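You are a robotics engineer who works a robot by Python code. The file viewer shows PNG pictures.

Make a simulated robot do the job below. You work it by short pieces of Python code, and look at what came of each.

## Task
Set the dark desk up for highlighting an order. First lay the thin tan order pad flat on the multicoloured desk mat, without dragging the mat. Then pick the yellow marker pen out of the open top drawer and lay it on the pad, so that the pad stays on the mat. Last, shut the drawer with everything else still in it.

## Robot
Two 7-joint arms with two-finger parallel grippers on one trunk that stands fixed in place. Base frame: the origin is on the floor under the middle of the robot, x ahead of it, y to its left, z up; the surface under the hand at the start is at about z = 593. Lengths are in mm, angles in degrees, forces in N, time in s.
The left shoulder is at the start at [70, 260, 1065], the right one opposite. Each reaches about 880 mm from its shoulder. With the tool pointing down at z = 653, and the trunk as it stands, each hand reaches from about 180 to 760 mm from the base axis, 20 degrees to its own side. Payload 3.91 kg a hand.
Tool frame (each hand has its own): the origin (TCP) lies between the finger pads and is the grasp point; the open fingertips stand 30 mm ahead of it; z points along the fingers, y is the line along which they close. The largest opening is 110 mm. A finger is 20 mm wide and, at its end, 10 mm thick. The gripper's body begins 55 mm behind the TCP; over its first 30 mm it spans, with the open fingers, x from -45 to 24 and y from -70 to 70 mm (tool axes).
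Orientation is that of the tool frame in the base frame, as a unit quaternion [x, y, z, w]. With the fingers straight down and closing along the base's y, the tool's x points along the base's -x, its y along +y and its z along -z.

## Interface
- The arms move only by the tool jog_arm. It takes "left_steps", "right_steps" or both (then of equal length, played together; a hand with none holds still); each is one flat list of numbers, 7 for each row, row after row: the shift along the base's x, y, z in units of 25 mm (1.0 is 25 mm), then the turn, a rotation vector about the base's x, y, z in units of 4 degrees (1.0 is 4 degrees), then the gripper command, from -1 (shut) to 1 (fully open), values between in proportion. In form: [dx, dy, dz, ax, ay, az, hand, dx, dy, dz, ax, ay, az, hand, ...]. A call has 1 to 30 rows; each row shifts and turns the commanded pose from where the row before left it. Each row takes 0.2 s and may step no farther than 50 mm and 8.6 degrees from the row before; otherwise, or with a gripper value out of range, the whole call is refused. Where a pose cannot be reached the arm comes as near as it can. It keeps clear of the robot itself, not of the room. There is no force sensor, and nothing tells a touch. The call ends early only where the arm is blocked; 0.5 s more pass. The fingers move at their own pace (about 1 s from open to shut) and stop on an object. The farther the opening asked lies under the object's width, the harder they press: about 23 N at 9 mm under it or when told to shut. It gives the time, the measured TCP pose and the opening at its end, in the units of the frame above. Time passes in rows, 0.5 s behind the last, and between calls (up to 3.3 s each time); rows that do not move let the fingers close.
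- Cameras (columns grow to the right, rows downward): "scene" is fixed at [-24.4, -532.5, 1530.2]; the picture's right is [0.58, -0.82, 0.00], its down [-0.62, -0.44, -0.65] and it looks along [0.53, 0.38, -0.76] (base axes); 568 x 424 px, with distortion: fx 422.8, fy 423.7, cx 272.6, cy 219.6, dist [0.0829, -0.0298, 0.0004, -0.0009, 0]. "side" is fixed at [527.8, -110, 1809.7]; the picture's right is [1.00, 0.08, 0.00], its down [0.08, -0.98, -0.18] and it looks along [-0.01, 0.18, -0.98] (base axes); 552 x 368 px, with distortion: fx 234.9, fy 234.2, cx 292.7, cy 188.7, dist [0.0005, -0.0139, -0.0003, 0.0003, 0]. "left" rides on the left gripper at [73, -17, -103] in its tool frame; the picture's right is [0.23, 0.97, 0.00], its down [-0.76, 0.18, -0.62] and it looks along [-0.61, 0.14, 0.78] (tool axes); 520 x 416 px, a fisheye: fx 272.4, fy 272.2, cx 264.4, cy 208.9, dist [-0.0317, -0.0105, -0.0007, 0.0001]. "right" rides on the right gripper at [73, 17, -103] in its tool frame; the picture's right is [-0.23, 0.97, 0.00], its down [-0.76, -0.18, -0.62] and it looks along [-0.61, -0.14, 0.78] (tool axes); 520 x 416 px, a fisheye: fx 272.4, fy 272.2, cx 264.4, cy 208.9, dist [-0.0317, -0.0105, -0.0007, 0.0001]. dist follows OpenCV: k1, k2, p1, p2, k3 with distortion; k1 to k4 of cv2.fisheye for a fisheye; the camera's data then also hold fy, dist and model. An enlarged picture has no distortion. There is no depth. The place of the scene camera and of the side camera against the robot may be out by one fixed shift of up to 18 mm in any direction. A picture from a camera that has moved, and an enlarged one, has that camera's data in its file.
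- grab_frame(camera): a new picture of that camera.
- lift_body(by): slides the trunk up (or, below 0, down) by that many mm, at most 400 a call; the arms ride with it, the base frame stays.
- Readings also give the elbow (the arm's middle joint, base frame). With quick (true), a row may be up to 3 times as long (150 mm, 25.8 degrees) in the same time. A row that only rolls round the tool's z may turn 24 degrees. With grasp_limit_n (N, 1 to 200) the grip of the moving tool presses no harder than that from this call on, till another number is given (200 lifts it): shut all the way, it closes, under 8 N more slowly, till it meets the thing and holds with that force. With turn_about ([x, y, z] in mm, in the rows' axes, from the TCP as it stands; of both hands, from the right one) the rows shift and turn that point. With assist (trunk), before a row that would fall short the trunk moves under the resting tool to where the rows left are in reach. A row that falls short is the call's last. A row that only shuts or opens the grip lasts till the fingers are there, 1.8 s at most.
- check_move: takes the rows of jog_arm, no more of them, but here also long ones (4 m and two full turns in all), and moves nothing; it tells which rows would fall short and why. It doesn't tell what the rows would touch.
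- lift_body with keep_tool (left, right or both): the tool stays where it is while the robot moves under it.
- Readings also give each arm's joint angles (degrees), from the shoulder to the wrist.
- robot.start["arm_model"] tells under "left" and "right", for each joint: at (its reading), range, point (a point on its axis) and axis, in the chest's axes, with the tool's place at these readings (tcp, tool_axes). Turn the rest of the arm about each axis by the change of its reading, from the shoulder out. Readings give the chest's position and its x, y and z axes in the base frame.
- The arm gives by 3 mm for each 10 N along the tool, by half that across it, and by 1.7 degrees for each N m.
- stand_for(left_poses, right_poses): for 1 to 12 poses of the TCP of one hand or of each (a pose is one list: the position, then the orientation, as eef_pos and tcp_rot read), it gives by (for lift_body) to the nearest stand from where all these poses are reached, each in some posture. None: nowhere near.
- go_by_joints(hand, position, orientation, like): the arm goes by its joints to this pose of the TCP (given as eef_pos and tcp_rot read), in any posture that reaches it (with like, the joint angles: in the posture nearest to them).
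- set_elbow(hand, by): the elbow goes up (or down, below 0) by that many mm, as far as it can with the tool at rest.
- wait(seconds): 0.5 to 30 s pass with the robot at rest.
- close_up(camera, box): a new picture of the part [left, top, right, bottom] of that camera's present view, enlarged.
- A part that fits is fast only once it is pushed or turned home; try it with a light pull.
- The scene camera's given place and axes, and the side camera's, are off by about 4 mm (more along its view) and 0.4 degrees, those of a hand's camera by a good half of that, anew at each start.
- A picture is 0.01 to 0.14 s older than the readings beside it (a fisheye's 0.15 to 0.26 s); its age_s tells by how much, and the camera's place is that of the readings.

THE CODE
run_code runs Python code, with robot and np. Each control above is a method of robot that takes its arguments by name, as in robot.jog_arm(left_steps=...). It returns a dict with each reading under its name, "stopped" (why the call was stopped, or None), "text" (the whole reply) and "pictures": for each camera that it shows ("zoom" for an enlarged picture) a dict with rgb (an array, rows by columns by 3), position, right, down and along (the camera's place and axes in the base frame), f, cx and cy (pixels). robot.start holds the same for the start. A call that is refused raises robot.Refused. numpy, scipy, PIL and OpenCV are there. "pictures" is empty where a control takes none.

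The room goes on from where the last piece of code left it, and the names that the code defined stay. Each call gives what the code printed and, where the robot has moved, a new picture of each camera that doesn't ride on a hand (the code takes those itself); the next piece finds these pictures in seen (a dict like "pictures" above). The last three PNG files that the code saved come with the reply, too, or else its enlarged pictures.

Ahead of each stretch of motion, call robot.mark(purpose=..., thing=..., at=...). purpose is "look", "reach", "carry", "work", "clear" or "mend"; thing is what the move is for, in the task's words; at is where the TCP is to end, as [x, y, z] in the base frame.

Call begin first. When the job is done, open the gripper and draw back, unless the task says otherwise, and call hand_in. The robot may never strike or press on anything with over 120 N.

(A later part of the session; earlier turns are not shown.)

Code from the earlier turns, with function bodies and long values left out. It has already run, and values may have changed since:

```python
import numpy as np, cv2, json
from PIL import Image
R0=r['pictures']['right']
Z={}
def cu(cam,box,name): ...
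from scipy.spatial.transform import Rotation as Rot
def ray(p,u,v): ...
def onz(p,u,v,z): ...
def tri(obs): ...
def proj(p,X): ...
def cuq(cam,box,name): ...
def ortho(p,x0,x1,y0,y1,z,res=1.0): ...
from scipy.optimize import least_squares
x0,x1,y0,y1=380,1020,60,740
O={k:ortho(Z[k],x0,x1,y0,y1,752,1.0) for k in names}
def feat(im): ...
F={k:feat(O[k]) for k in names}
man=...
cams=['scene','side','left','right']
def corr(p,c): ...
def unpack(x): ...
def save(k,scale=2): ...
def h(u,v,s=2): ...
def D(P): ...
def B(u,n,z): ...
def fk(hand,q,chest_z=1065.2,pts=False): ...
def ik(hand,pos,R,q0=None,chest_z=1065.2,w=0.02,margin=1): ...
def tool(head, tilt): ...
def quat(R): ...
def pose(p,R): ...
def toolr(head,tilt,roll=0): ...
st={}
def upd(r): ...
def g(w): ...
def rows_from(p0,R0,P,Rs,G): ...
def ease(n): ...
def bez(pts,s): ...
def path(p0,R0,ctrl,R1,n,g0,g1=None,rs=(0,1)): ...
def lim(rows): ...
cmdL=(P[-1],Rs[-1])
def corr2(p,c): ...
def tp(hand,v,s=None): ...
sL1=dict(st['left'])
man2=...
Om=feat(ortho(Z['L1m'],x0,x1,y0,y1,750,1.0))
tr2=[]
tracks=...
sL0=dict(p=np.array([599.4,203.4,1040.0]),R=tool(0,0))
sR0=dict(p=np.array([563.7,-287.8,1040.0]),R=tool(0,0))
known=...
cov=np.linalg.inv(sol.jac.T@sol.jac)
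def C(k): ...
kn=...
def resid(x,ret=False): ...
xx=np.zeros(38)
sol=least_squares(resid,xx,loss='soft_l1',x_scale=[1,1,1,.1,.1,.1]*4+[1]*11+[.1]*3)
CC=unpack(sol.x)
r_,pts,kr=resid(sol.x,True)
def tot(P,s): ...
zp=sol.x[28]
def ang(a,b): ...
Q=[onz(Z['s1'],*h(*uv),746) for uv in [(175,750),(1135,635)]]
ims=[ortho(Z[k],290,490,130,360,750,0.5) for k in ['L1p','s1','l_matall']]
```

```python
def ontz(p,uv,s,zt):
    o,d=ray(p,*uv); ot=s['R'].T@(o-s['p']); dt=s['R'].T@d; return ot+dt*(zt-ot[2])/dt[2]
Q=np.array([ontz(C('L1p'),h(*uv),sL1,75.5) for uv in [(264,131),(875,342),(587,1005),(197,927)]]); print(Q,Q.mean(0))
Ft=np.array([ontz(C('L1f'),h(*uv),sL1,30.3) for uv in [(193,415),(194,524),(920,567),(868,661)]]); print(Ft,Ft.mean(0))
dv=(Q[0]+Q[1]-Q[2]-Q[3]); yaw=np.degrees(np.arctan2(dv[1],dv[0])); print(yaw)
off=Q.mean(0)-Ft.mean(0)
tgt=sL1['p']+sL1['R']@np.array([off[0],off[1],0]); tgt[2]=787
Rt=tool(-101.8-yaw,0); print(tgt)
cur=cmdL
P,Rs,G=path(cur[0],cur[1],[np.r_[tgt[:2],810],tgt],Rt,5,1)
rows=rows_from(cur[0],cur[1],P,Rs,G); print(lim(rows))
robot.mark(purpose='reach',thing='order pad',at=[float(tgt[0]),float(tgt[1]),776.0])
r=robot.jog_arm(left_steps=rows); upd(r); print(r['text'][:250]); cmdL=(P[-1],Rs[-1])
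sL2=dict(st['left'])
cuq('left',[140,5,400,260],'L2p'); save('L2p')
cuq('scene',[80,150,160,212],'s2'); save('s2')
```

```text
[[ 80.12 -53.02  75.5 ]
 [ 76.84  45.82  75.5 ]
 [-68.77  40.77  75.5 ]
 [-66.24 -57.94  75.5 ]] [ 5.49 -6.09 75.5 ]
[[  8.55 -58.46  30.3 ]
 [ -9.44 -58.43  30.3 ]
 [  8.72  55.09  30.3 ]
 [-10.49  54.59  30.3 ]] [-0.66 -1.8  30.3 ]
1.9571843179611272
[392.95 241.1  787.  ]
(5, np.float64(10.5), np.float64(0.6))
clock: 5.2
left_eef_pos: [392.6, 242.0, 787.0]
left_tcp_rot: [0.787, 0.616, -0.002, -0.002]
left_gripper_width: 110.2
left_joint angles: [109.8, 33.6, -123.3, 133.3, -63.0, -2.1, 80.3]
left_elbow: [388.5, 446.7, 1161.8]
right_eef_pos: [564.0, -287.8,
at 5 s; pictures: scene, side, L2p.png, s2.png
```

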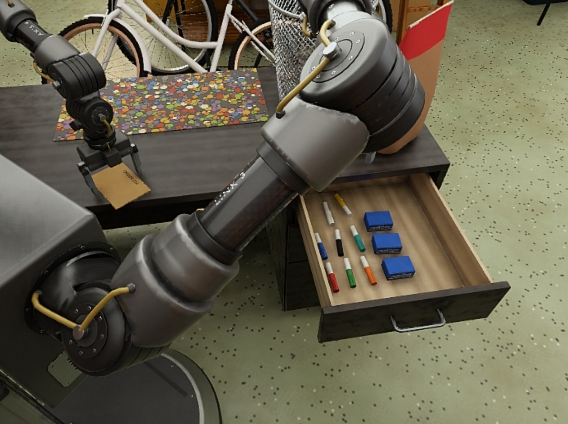

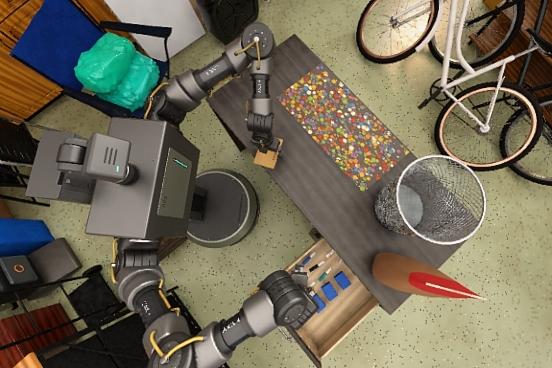

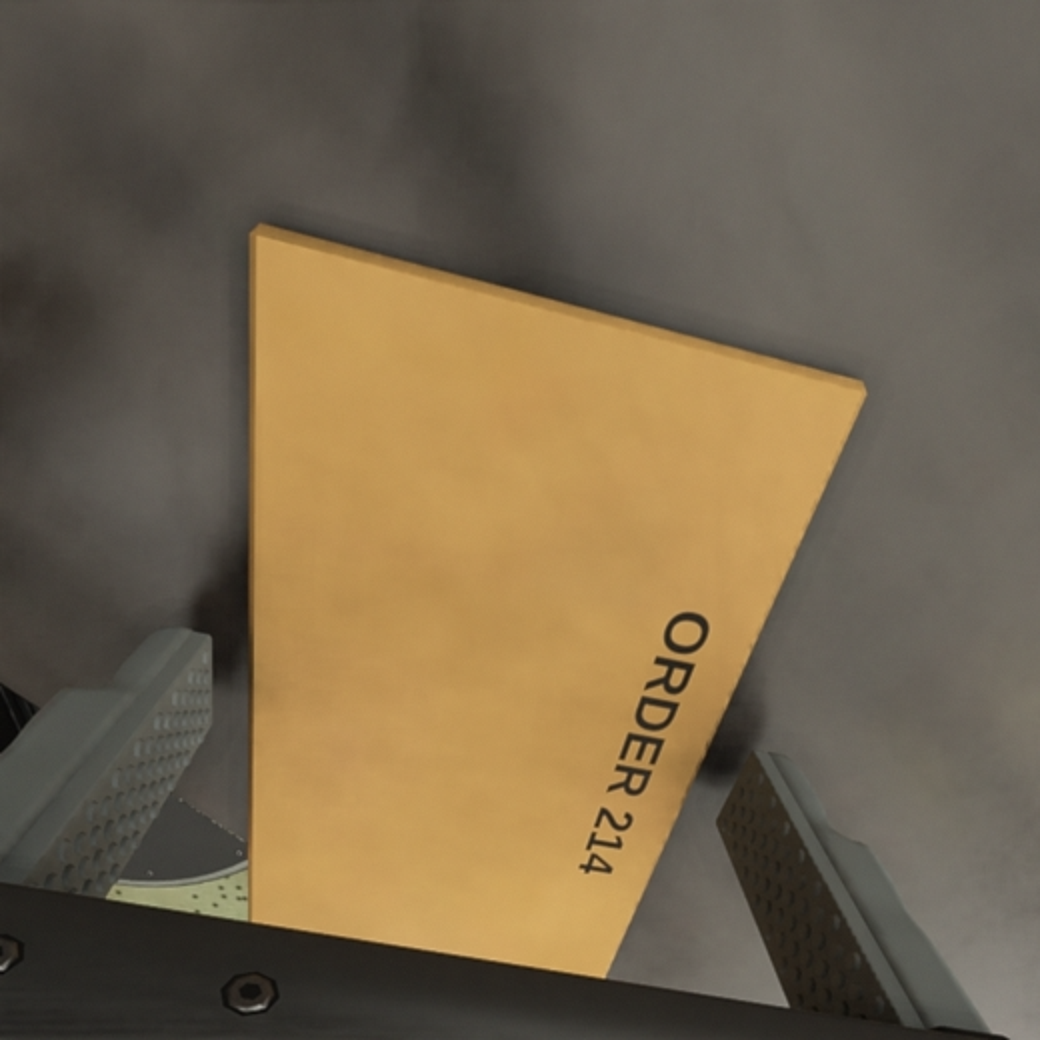

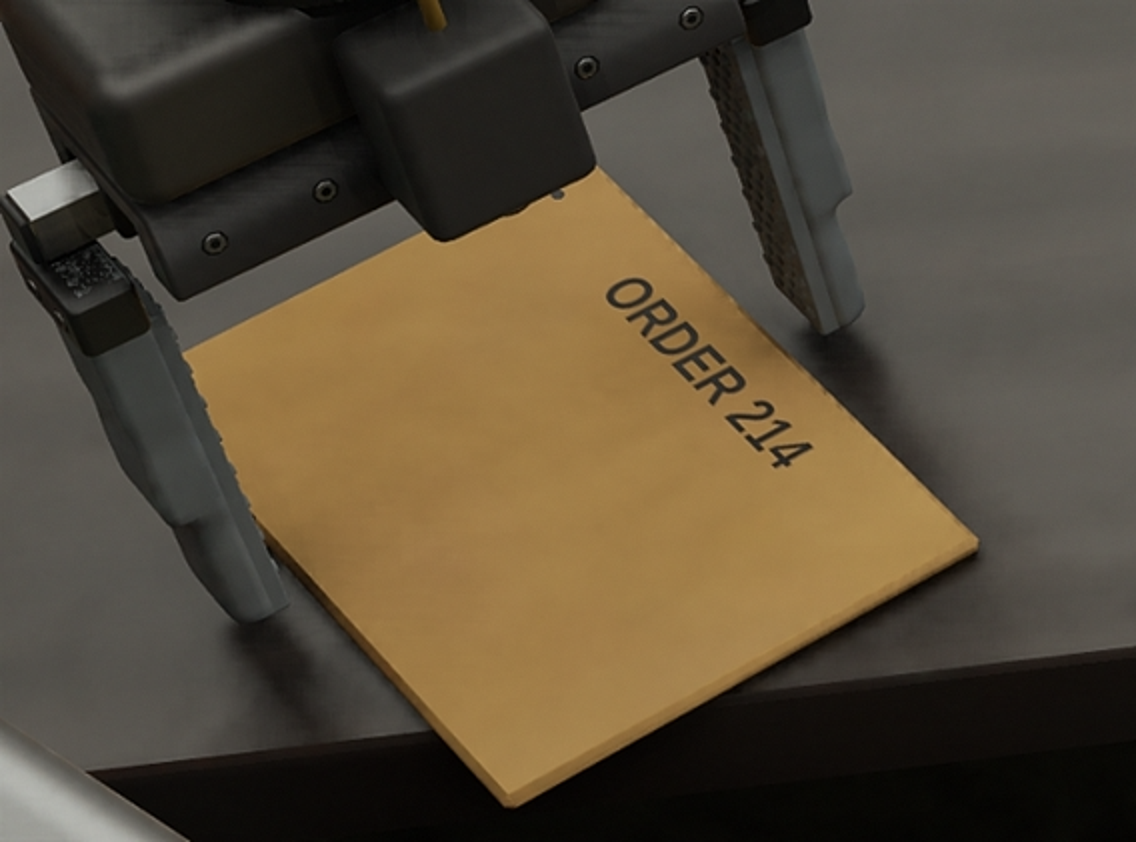

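```python
Ft=np.array([ontz(C('L2p'),h(*uv),sL2,30.3) for uv in [(211,637),(212,724),(756,751),(716,819)]]); print(Ft,Ft.mean(0))
for zt in [36,38,40]:
    Q=np.array([ontz(C('L2p'),h(*uv),sL2,zt) for uv in [(250,232),(866,390),(606,977),(249,921)]]); print(zt,Q[:,:2].ravel(),np.linalg.norm(Q[0]-Q[1]))
# depth from growth of the text between the two views
for a,b in [((689,594),(686,634)),((273,137),(258,238)),((869,344),(860,392)),((586,862),(597,864))]:
    print(tri([(C('L1p'),*h(*a)),(C('L2p'),*h(*b))]))
# scene: fingertips against pad
for uv in [(823,334),(288,603)]: print(tot(onz(C('s2'),*h(*uv),760),sL2))
```

```text
[[  7.9  -57.07  30.3 ]
 [-10.99 -57.01  30.3 ]
 [  7.74  54.79  30.3 ]
 [-10.6   53.77  30.3 ]] [-1.49 -1.38 30.3 ]
36 [ 69.11 -52.71  71.45  45.47 -72.06  48.95 -71.84 -49.58] 98.20874239814727
38 [ 69.06 -53.2   71.43  46.37 -74.11  49.9  -73.9  -50.03] 99.60439285086636
40 [ 69.01 -53.69  71.42  47.28 -76.17  50.86 -75.95 -50.47] 101.00004330358547
(array([430.31, 261.42, 753.83]), [0.7475556513998374, 0.747555651399893])
(array([369.58, 319.81, 795.64]), [0.05872463874484445, 0.058724638744784834])
(array([459.89, 298.61, 734.54]), [0.39362183163194797, 0.39362183163183995])
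(array([416.68, 204.54, 754.42]), [0.2200054680605601, 0.22000546806058216])
[-13.1   55.83  26.7 ]
[-12.6  -55.24  27.32]
at 5 s; pictures: none, as the robot has not moved
```

```python
rows=[0,0,-6/25,0,0,0,1, 0,0,-3.3/25,0,0,0,1, 0,0,-1.5/25,0,0,0,1]
r=robot.jog_arm(left_steps=rows); upd(r); print(r['text'][:250]); cmdL=(cmdL[0]+[0,0,-10.8],cmdL[1])
sL3=dict(st['left'])
cuq('left',[140,5,400,260],'L3p'); save('L3p')
cuq('scene',[80,150,160,212],'s3'); save('s3')
```

```text
clock: 6.0
left_eef_pos: [391.0, 240.9, 779.9]
left_tcp_rot: [0.788, 0.616, 0.001, -0.001]
left_gripper_width: 109.7
left_joint angles: [108.7, 33.8, -123.6, 132.9, -62.8, -3.4, 79.8]
left_elbow: [384.8, 449.3, 1155.5]
right_eef_pos: [563.4, -288.3,
at 6 s; pictures: scene, side, L3p.png, s3.png
```

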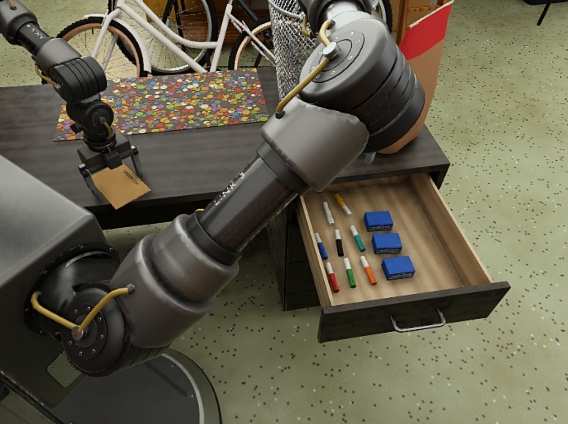

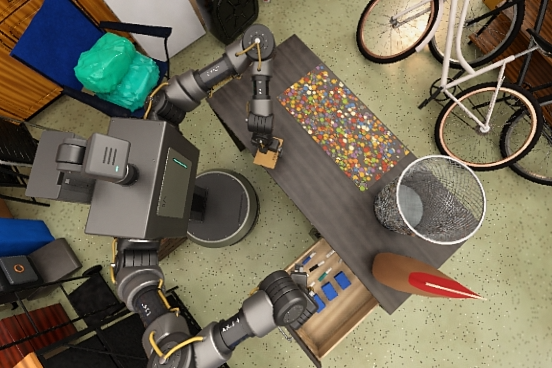

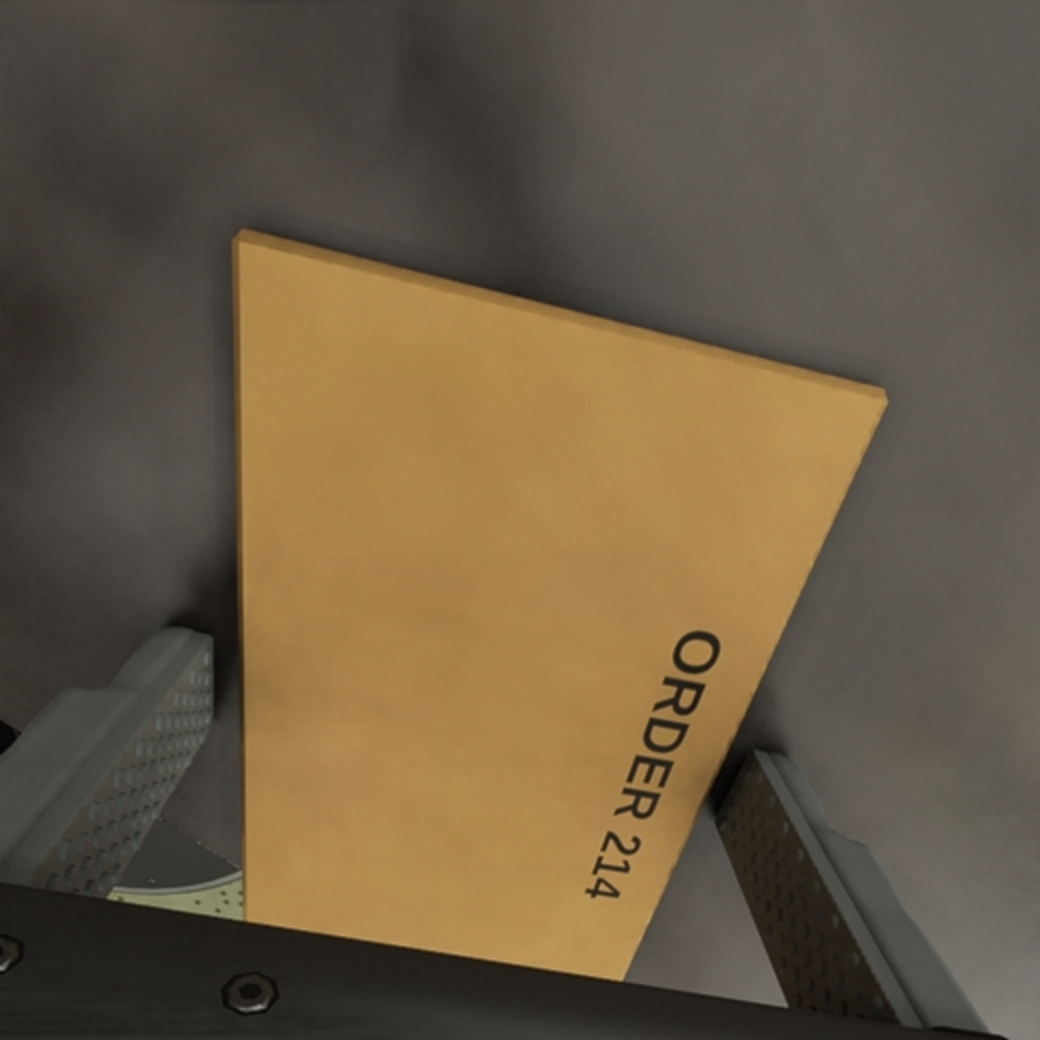

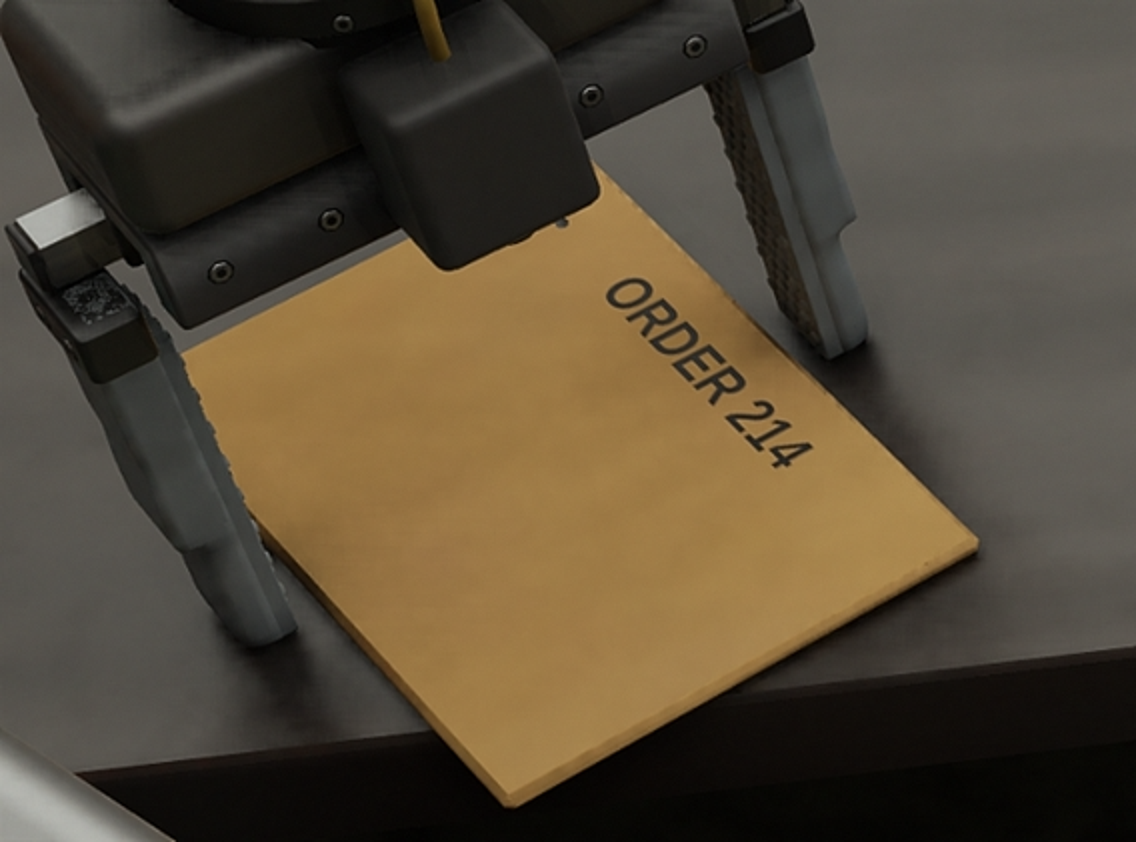

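```python
for zt in [28,30,32]:
    Q=np.array([ontz(C('L3p'),h(*uv),sL3,zt) for uv in [(232,238),(887,400),(623,980),(244,920)]]); print(zt,Q[:,:2].ravel(),np.linalg.norm(Q[0]-Q[1]))
cuq('left',[150,115,215,180],'a'); save('a')
cuq('left',[315,150,380,215],'b'); save('b')
print(r['text'])
```

```text
28 [ 70.26 -52.71  73.41  47.26 -63.7   52.1  -63.73 -48.44] 100.01903222010257
30 [ 70.18 -53.24  73.37  48.22 -65.77  53.13 -65.8  -48.91] 101.50891949791868
32 [ 70.1  -53.77  73.34  49.18 -67.85  54.16 -67.88 -49.38] 102.99880677573479
clock: 6.0
left_eef_pos: [391.0, 240.9, 779.9]
left_tcp_rot: [0.788, 0.616, 0.001, -0.001]
left_gripper_width: 109.7
left_joint angles: [108.7, 33.8, -123.6, 132.9, -62.8, -3.4, 79.8]
left_elbow: [384.8, 449.3, 1155.5]
right_eef_pos: [563.4, -288.3, 1040.9]
right_tcp_rot: [0.0, 1.0, 0.0, 0.0]
right_gripper_width: 109.9
right_joint angles: [132.4, 25.2, -123.8, 82.2, -83.6, 38.9, 137.6]
right_elbow: [345.4, -398.3, 1293.1]
left joints allow a turn about the tool's z of: [250.0, -90.0]
trunk travel left (down, up): [-575.0, 365.0]
chest position: [-0.8, -0.4, 1065.2]
chest axes: [[1.0, 0.0001, 0.0008], [-0.0001, 1.0, 0.0004], [-0.0008, -0.0004, 1.0]]
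at 6 s; pictures: a.png, b.png
```

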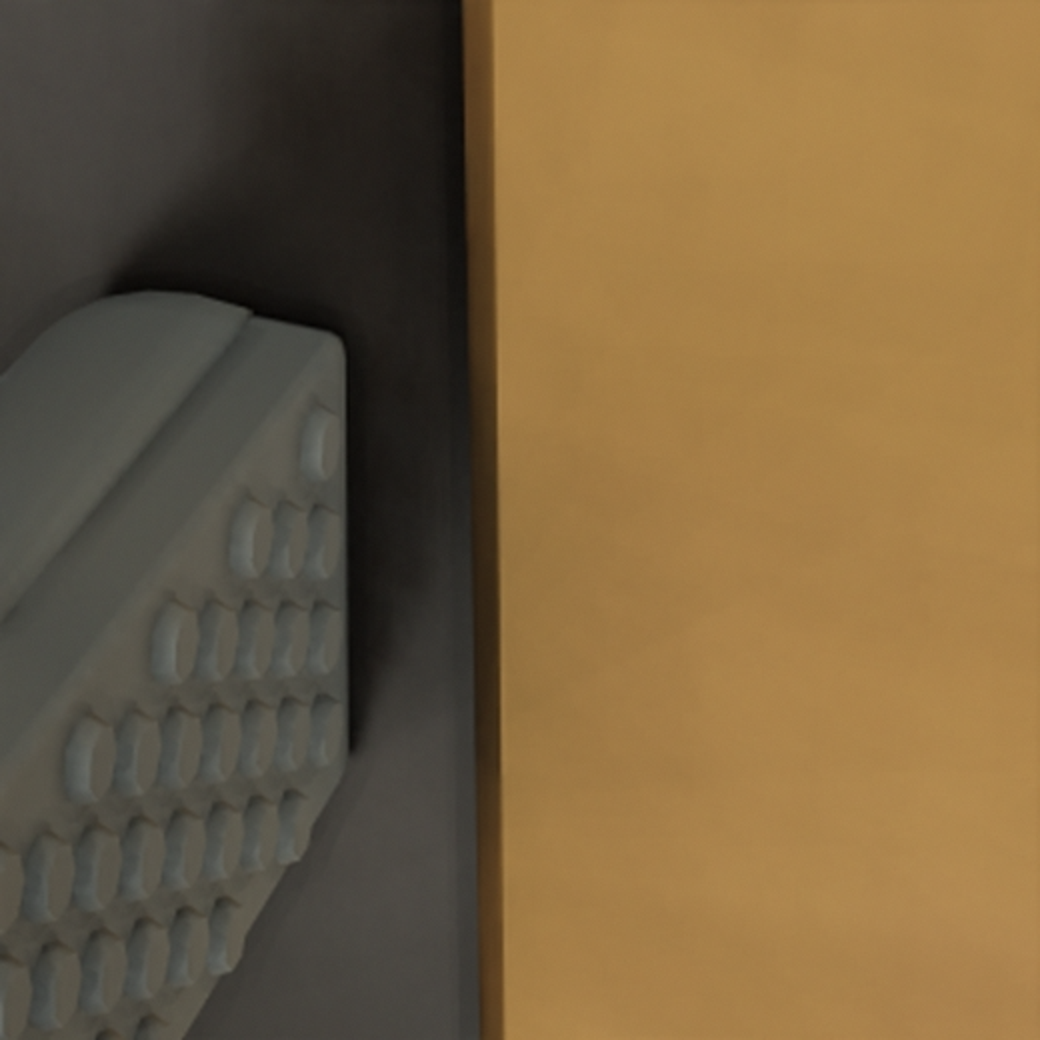

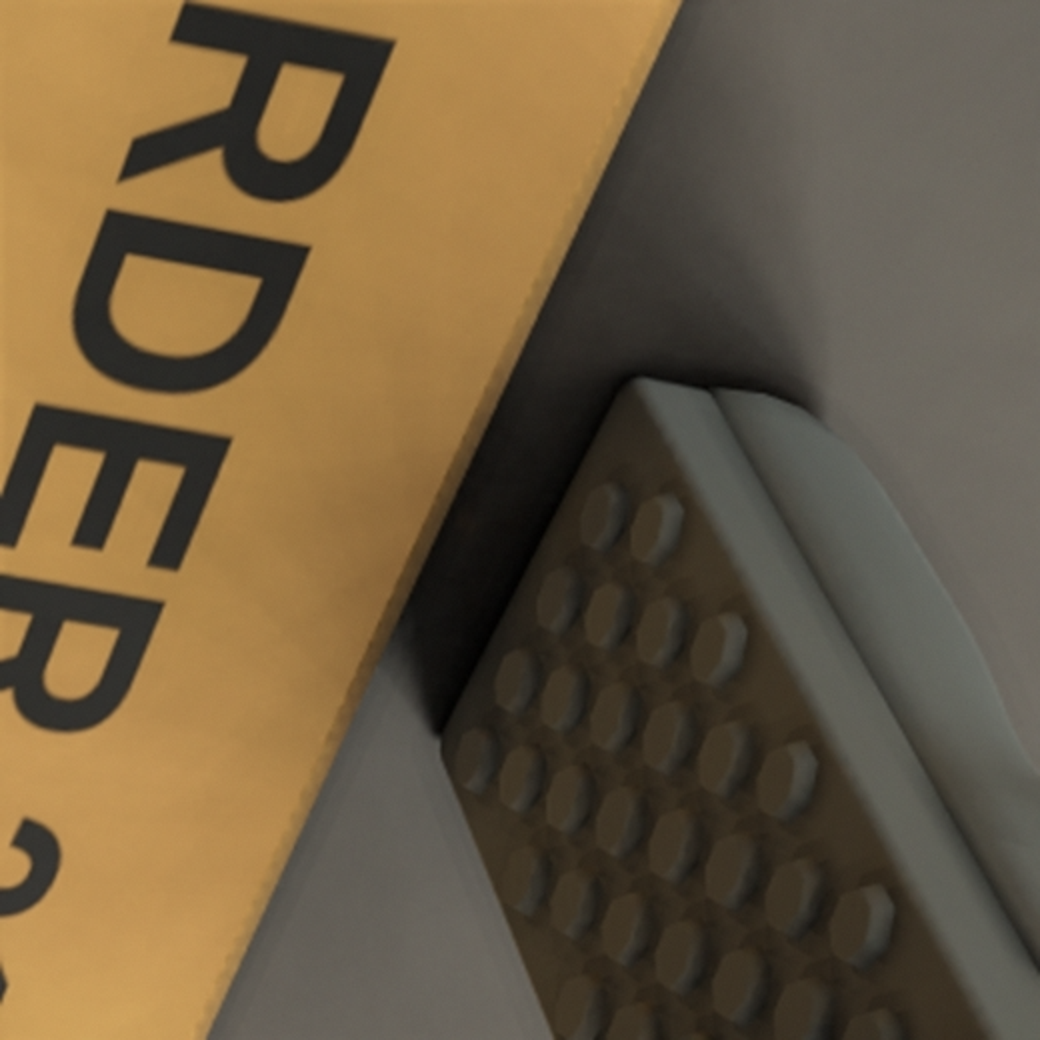

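```python
r=robot.jog_arm(left_steps=[0,0,1.6/25,0,0,0,1, 0,0,0,0,0,0,-1, 0,0,0,0,0,0,-1],grasp_limit_n=16); upd(r); print(r['text'][:250]); cmdL=(cmdL[0]+[0,0,1.6],cmdL[1])
sL4=dict(st['left'])
cuq('left',[140,5,400,260],'L4p'); save('L4p')
```

```text
clock: 6.9
left_eef_pos: [391.3, 241.0, 779.9]
left_tcp_rot: [0.787, 0.617, -0.001, 0.0]
left_gripper_width: 105.9
left_joint angles: [108.8, 33.8, -123.5, 133.1, -62.9, -3.4, 80.0]
left_elbow: [384.8, 449.3, 1155.5]
right_eef_pos: [564.1, -288.3, 10
at 7 s; pictures: scene, side, L4p.png
```

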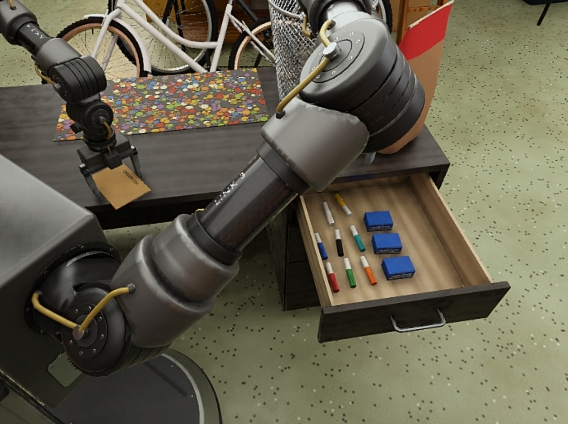

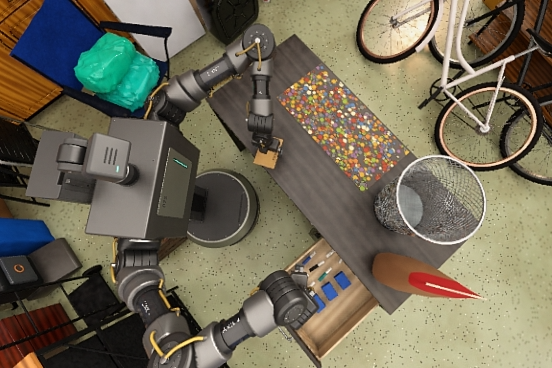

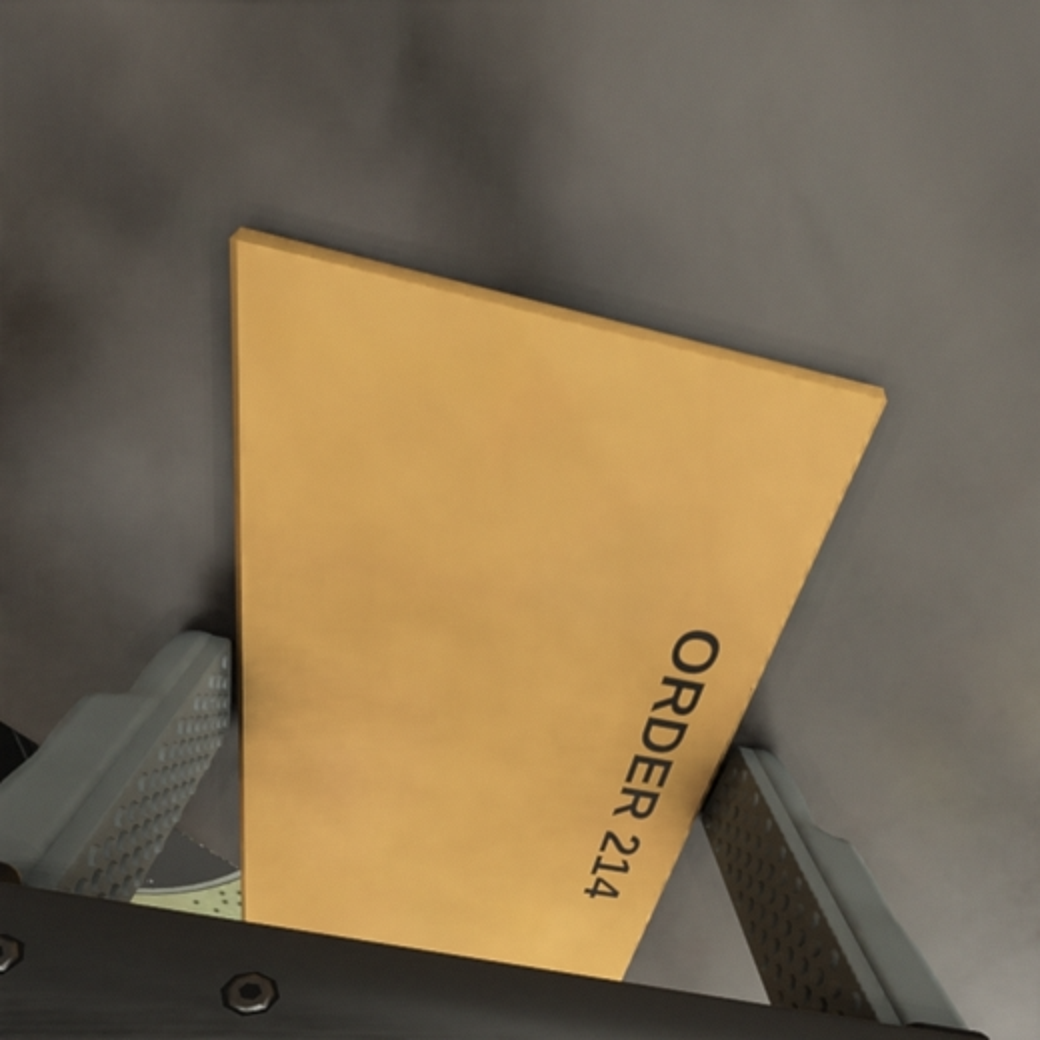

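```python
r=robot.jog_arm(left_steps=[0,0,2.0/25,0,0,0,-1, 0,0,0,0,0,0,-1, 0,0,0,0,0,0,-1],grasp_limit_n=22); upd(r); print(r['text'][:250]); cmdL=(cmdL[0]+[0,0,2.0],cmdL[1])
sL4=dict(st['left'])
cuq('left',[140,5,400,260],'L4p'); save('L4p')
```

```text
clock: 7.9
left_eef_pos: [391.3, 242.0, 781.7]
left_tcp_rot: [0.787, 0.617, -0.001, 0.0]
left_gripper_width: 99.3
left_joint angles: [109.0, 33.8, -123.4, 133.1, -63.0, -3.1, 80.0]
left_elbow: [385.4, 449.7, 1156.5]
right_eef_pos: [564.1, -288.3, 104
at 8 s; pictures: scene, side, L4p.png
```

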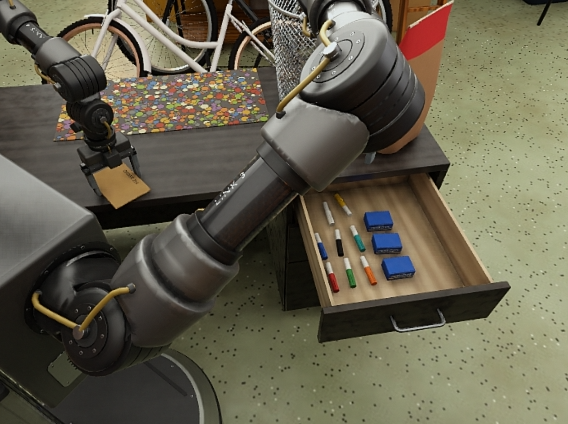

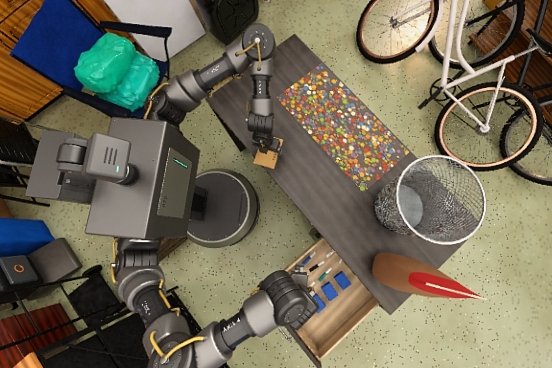

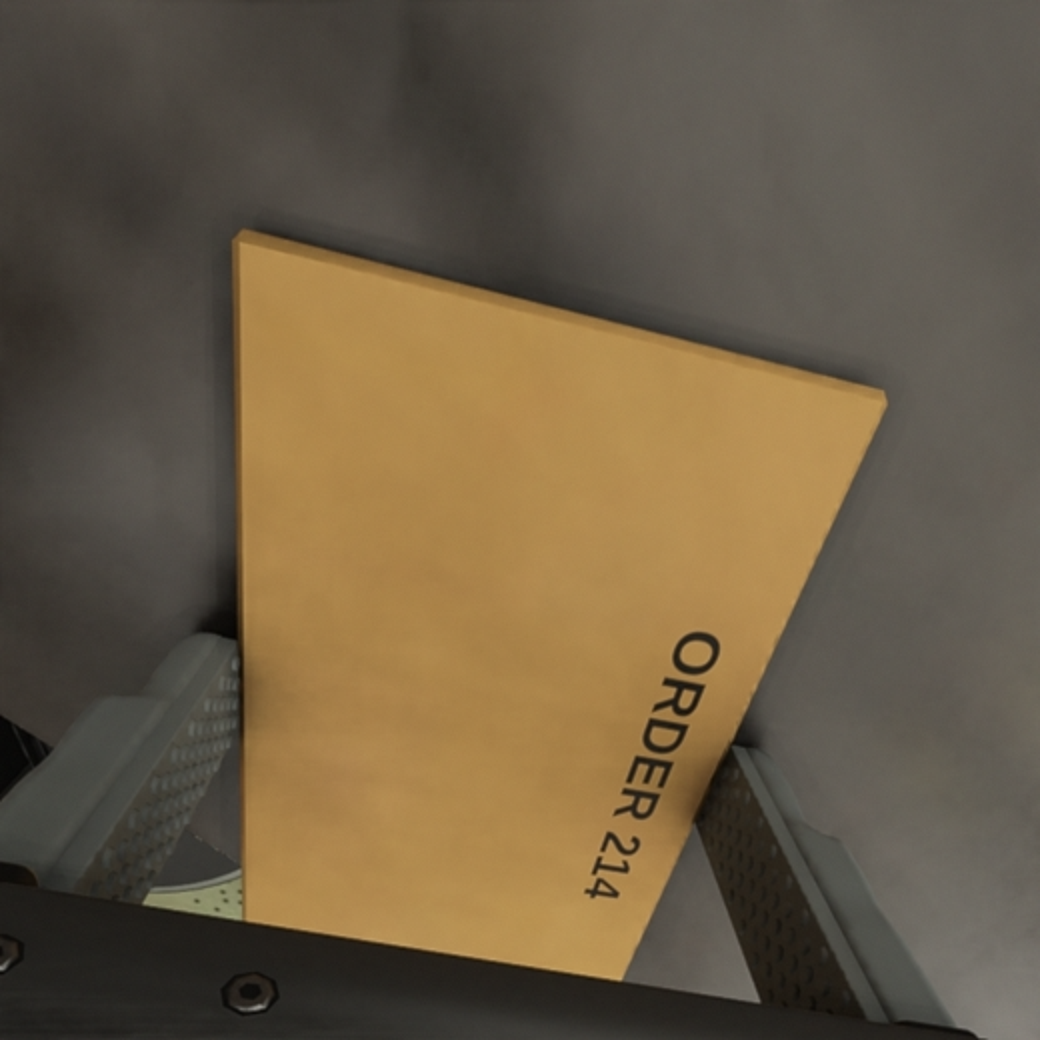

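```python
for cz in [865,815]:
  for u,n in [(60,745),(90,750)]:
    for tl in [0,15,25]:
        q,e,a=ik('left',B(u-25,n,790),tool(-44.7,tl),q0=[129,32,-140,65,-70,42,67],chest_z=cz); print(cz,u,n,tl,q,round(e),round(a))
padT=B(70,752,790)
robot.mark(purpose='carry',thing='order pad',at=[float(x) for x in padT])
p0=st['left']['p'];R0_=st['left']['R']
P,Rs,G=path(p0,R0_,[p0+[0,0,22],p0+B(0,18,28)],R0_,4,-1)
rows=rows_from(p0,R0_,P,Rs,G)
r=robot.jog_arm(left_steps=rows); upd(r); print(r['text'][:200],P[-1])
cuq('left',[140,5,400,260],'L5p'); save('L5p',1)
cuq('scene',[70,130,170,212],'s5'); save('s5')
```

```text
865 60 745 0 [ 134.97   39.89 -146.     73.31  -78.06   37.95   66.  ] 0 0
865 60 745 15 [ 138.47   52.03 -139.78   80.57  -70.8    34.44   70.46] 0 0
865 60 745 25 [ 139.43   59.94 -135.93   84.41  -65.94   32.7    71.98] 0 0
865 90 750 0 [ 131.73   35.4  -146.     68.01  -76.98   40.85   65.96] 0 0
865 90 750 15 [ 134.9    48.15 -138.22   76.86  -69.16   35.78   71.8 ] 0 0
865 90 750 25 [ 135.62   56.17 -134.15   81.58  -63.52   33.45   74.06] 0 0
815 60 745 0 [ 138.44   37.57 -146.     69.16  -83.     40.77   61.32] 3 2
815 60 745 15 [ 142.21   47.77 -141.4    74.91  -75.57   40.1    66.3 ] 0 0
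815 60 745 25 [ 143.49   56.05 -136.45   79.47  -70.96   37.68   69.38] 0 0
815 90 750 0 [ 134.69   32.89 -146.     62.81  -83.     43.79   59.96] 2 1
815 90 750 15 [ 138.66   43.92 -140.22   70.98  -73.93   41.67   67.44] 0 0
815 90 750 25 [ 139.72   52.46 -134.77   76.53  -68.61   38.49   71.32] 0 0
clock: 9.2
left_eef_pos: [406.1, 253.3, 809.9]
left_tcp_rot: [0.788, 0.616, 0.0, -0.001]
left_gripper_width: 99.3
left_joint angles: [113.1, 36.5, -122.2, 131.9, -64.6, 2.3, 76.8]
left_elbow: [371.0,  [403.97 254.78 809.7 ]
at 9 s; pictures: scene, side, L5p.png, s5.png
```

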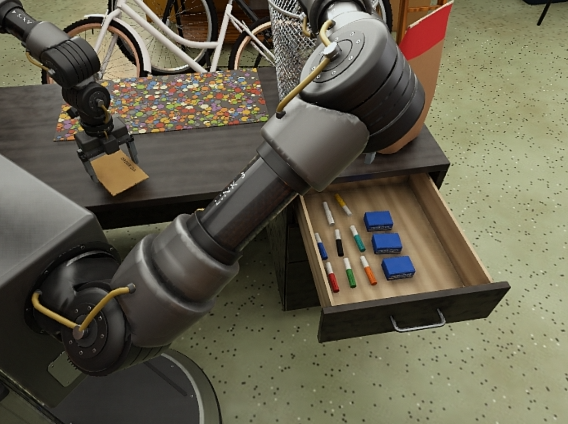

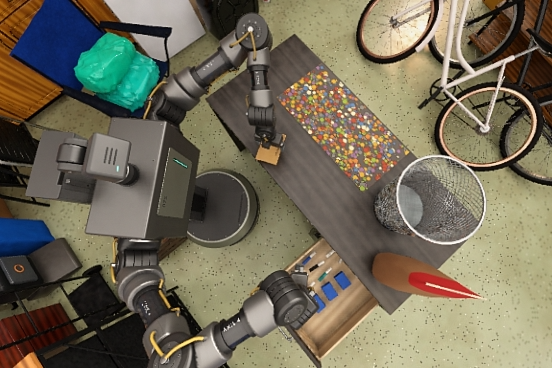

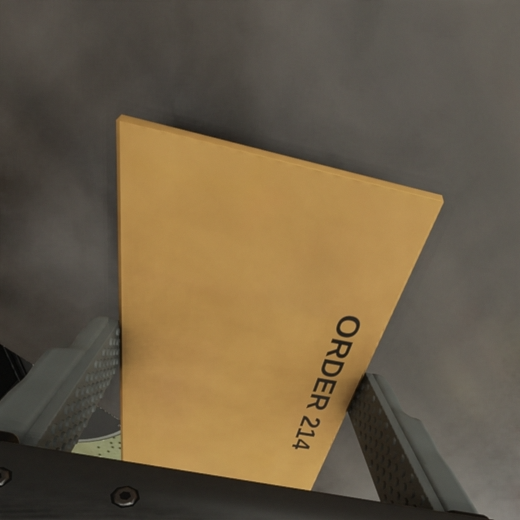

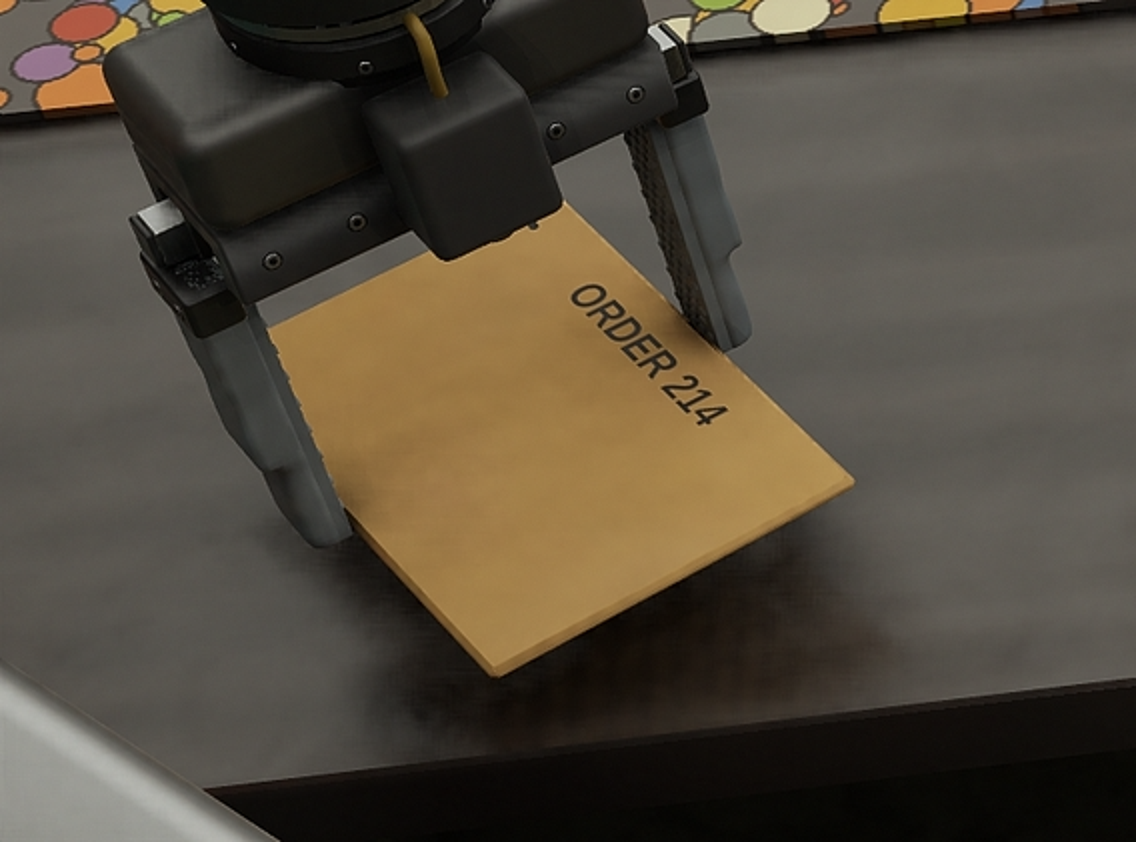

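```python
p0=st['left']['p'];R0_=st['left']['R']
tg=B(70,752,799)
P,Rs,G=path(p0,R0_,[p0+B(-20,100,25),B(70,752,845),tg],tool(-44.75,0),16,-1,rs=(0,0.92))
rows=rows_from(p0,R0_,P,Rs,G); print(lim(rows))
ck=robot.check_move(left_steps=rows)['text']; print(ck)
if ck.startswith('every'):
    r=robot.jog_arm(left_steps=rows); upd(r); print(r['text'][:250],P[-1])
    sL6=dict(st['left'])
    cuq('left',[110,5,420,260],'L6p'); save('L6p')
    cuq('scene',[70,60,170,140],'s6'); save('s6')
```

```text
(16, np.float64(25.8), np.float64(5.5))
every row is in reach
clock: 13.1
left_eef_pos: [578.4, 487.0, 798.1]
left_tcp_rot: [0.382, 0.924, 0.001, 0.001]
left_gripper_width: 99.3
left_joint angles: [107.2, 45.0, -128.0, 72.1, -68.9, 19.2, 71.9]
left_elbow: [347.4, 512.6, 1128.5]
right_eef_pos: [564.0, -288.4, 10 [579.1  484.82 799.  ]
at 13 s; pictures: scene, side, L6p.png, s6.png
```

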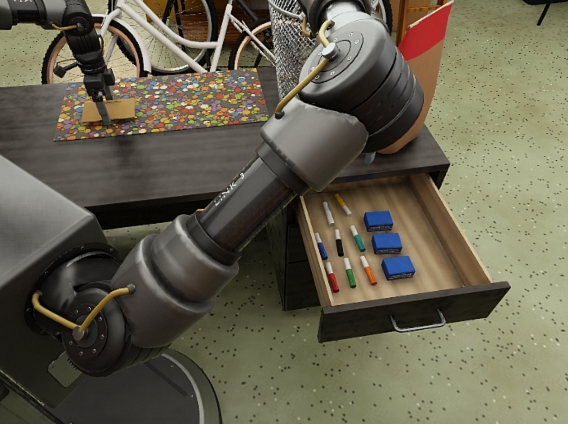

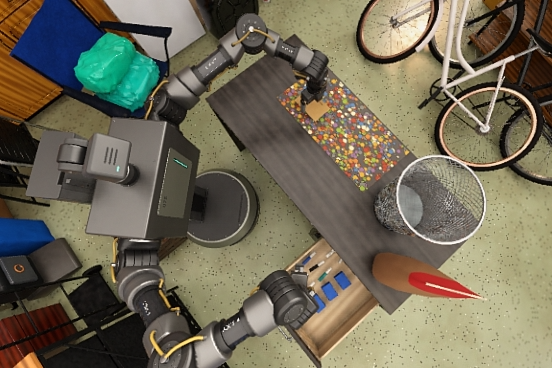

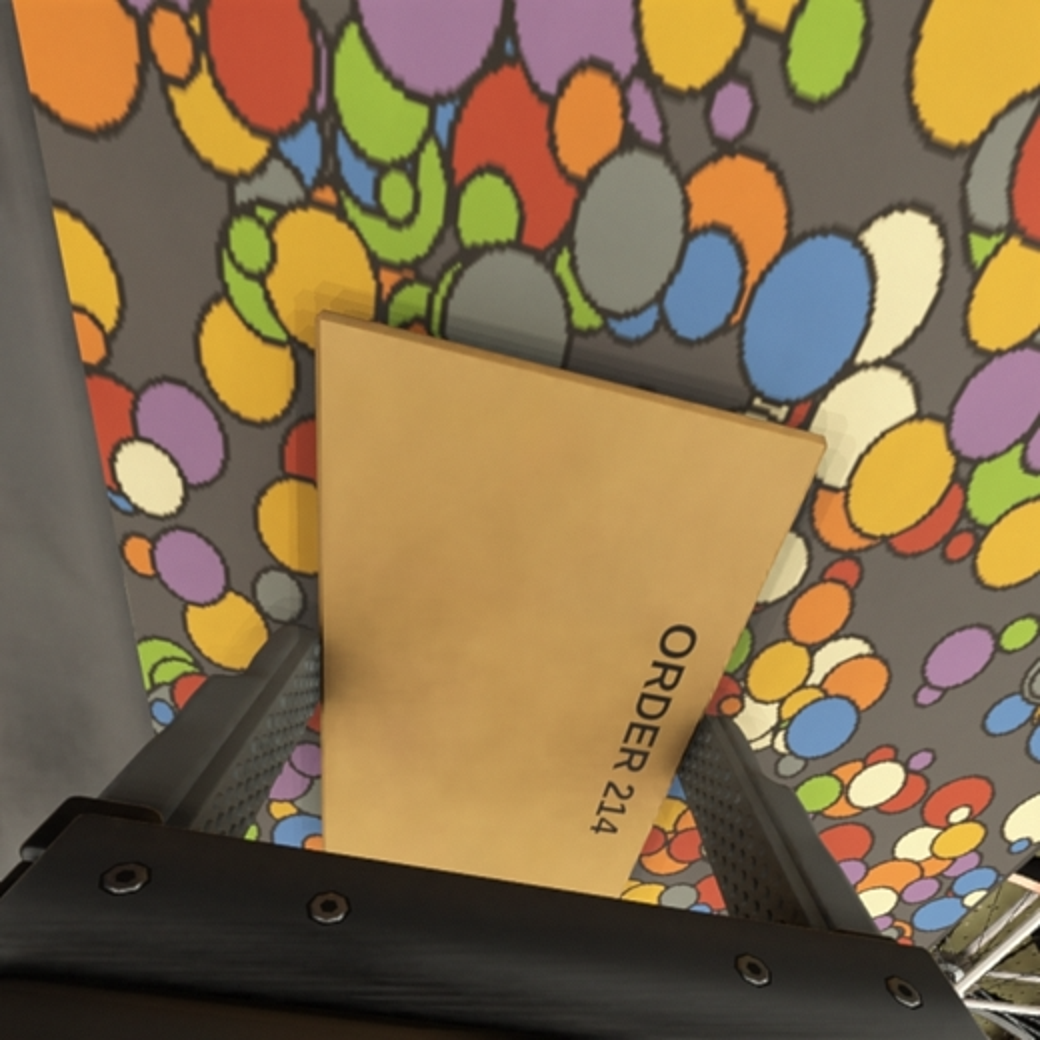

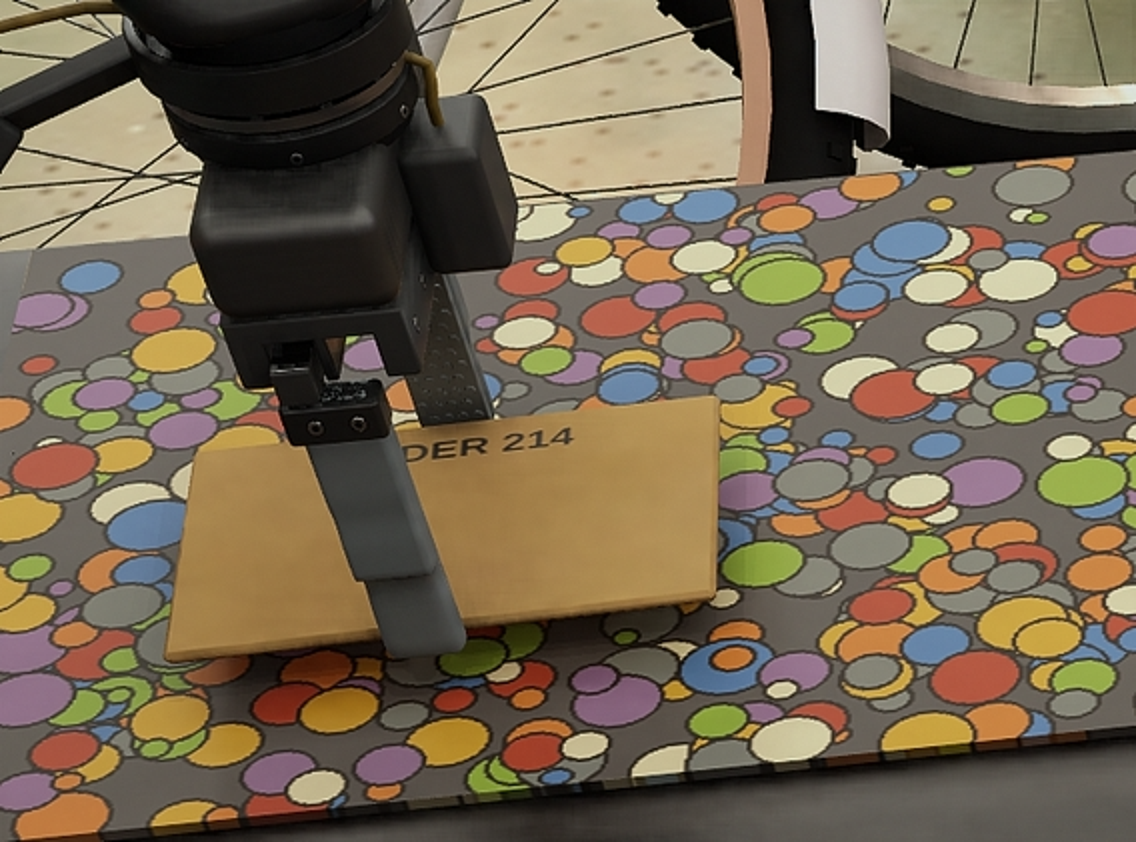

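```python
ZM=756.4
cuq('left',[20,0,500,300],'L6w')
def mat_pnp(k,s,box,mask=None,guess=ZM):
    # camera k against the mat texture; gives the mat plane in the tool frame
    X0,X1,Y0,Y1=box
    ref=feat(ortho(C('s_mat'),X0,X1,Y0,Y1,ZM,1.0)); cur_=ortho(C(k),X0,X1,Y0,Y1,guess,1.0); cf=feat(cur_)
    obj=[];img=[]
    for r in range(30,ref.shape[0]-30,12):
        for c in range(30,ref.shape[1]-30,12):
            t=ref[r-14:r+15,c-14:c+15]
            if t[...,1:].std()<9: continue
            m=cv2.matchTemplate(cf[r-26:r+27,c-26:c+27],t,cv2.TM_CCOEFF_NORMED); _,mx,_,loc=cv2.minMaxLoc(m)
            if mx>0.88 and 0<loc[0]<24 and 0<loc[1]<24:
                i,j=loc[1],loc[0]
                dx=(m[i,j-1]-m[i,j+1])/(2*(m[i,j-1]-2*m[i,j]+m[i,j+1])); dy=(m[i-1,j]-m[i+1,j])/(2*(m[i-1,j]-2*m[i,j]+m[i+1,j]))
                obj.append([X0+c,Y1-r,ZM]); img.append([X0+c+j+dx-12,Y1-(r+i+dy-12),guess])
    obj=np.array(obj,float);img=np.array(img); cam=C(k); dirs=img-cam['position']; dirs/=np.linalg.norm(dirs,axis=1)[:,None]
    def f(x):
        R=Rot.from_rotvec(np.radians(x[3:])); o=R.apply(cam['position']-s['p'])+s['p']+x[:3]; d=R.apply(dirs)
        return ((o+d*((ZM-o[2])/d[:,2])[:,None])-obj)[:,:2].ravel()
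    so=least_squares(f,np.zeros(6),loss='soft_l1',f_scale=0.5)
    return len(obj),so.x,so.fun.std()
print(mat_pnp('L6w',sL6,(400,800,280,720)))
```

```text
(154, array([ 0.44, -0.13,  1.87, -0.15,  0.14, -0.29]), np.float64(0.1872626556053889))
at 13 s; pictures: 099_zoom.png
```

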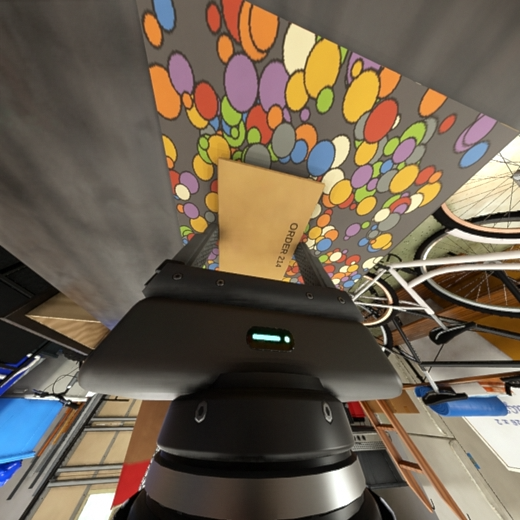

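```python
rows=[0,0,-6.5/25,0,0,0,-1, 0,0,-4.2/25,0,0,0,-1, 0,0,-1.8/25,0,0,0,-1]
r=robot.jog_arm(left_steps=rows); upd(r); print(r['text'][:200])
sL7=dict(st['left'])
cuq('left',[20,0,500,300],'L7w'); print(mat_pnp('L7w',sL7,(400,800,280,720)))
cuq('scene',[75,85,145,135],'s7'); save('s7')
```

```text
clock: 13.9
left_eef_pos: [578.5, 486.3, 785.0]
left_tcp_rot: [0.378, 0.926, 0.0, 0.0]
left_gripper_width: 99.3
left_joint angles: [105.7, 45.1, -127.6, 71.9, -67.9, 18.4, 72.3]
left_elbow: [349.2, 51
(153, array([ 0.77, -1.23,  4.92, -0.26,  0.03, -0.09]), np.float64(0.21330008477314688))
at 14 s; pictures: scene, side, s7.png
```

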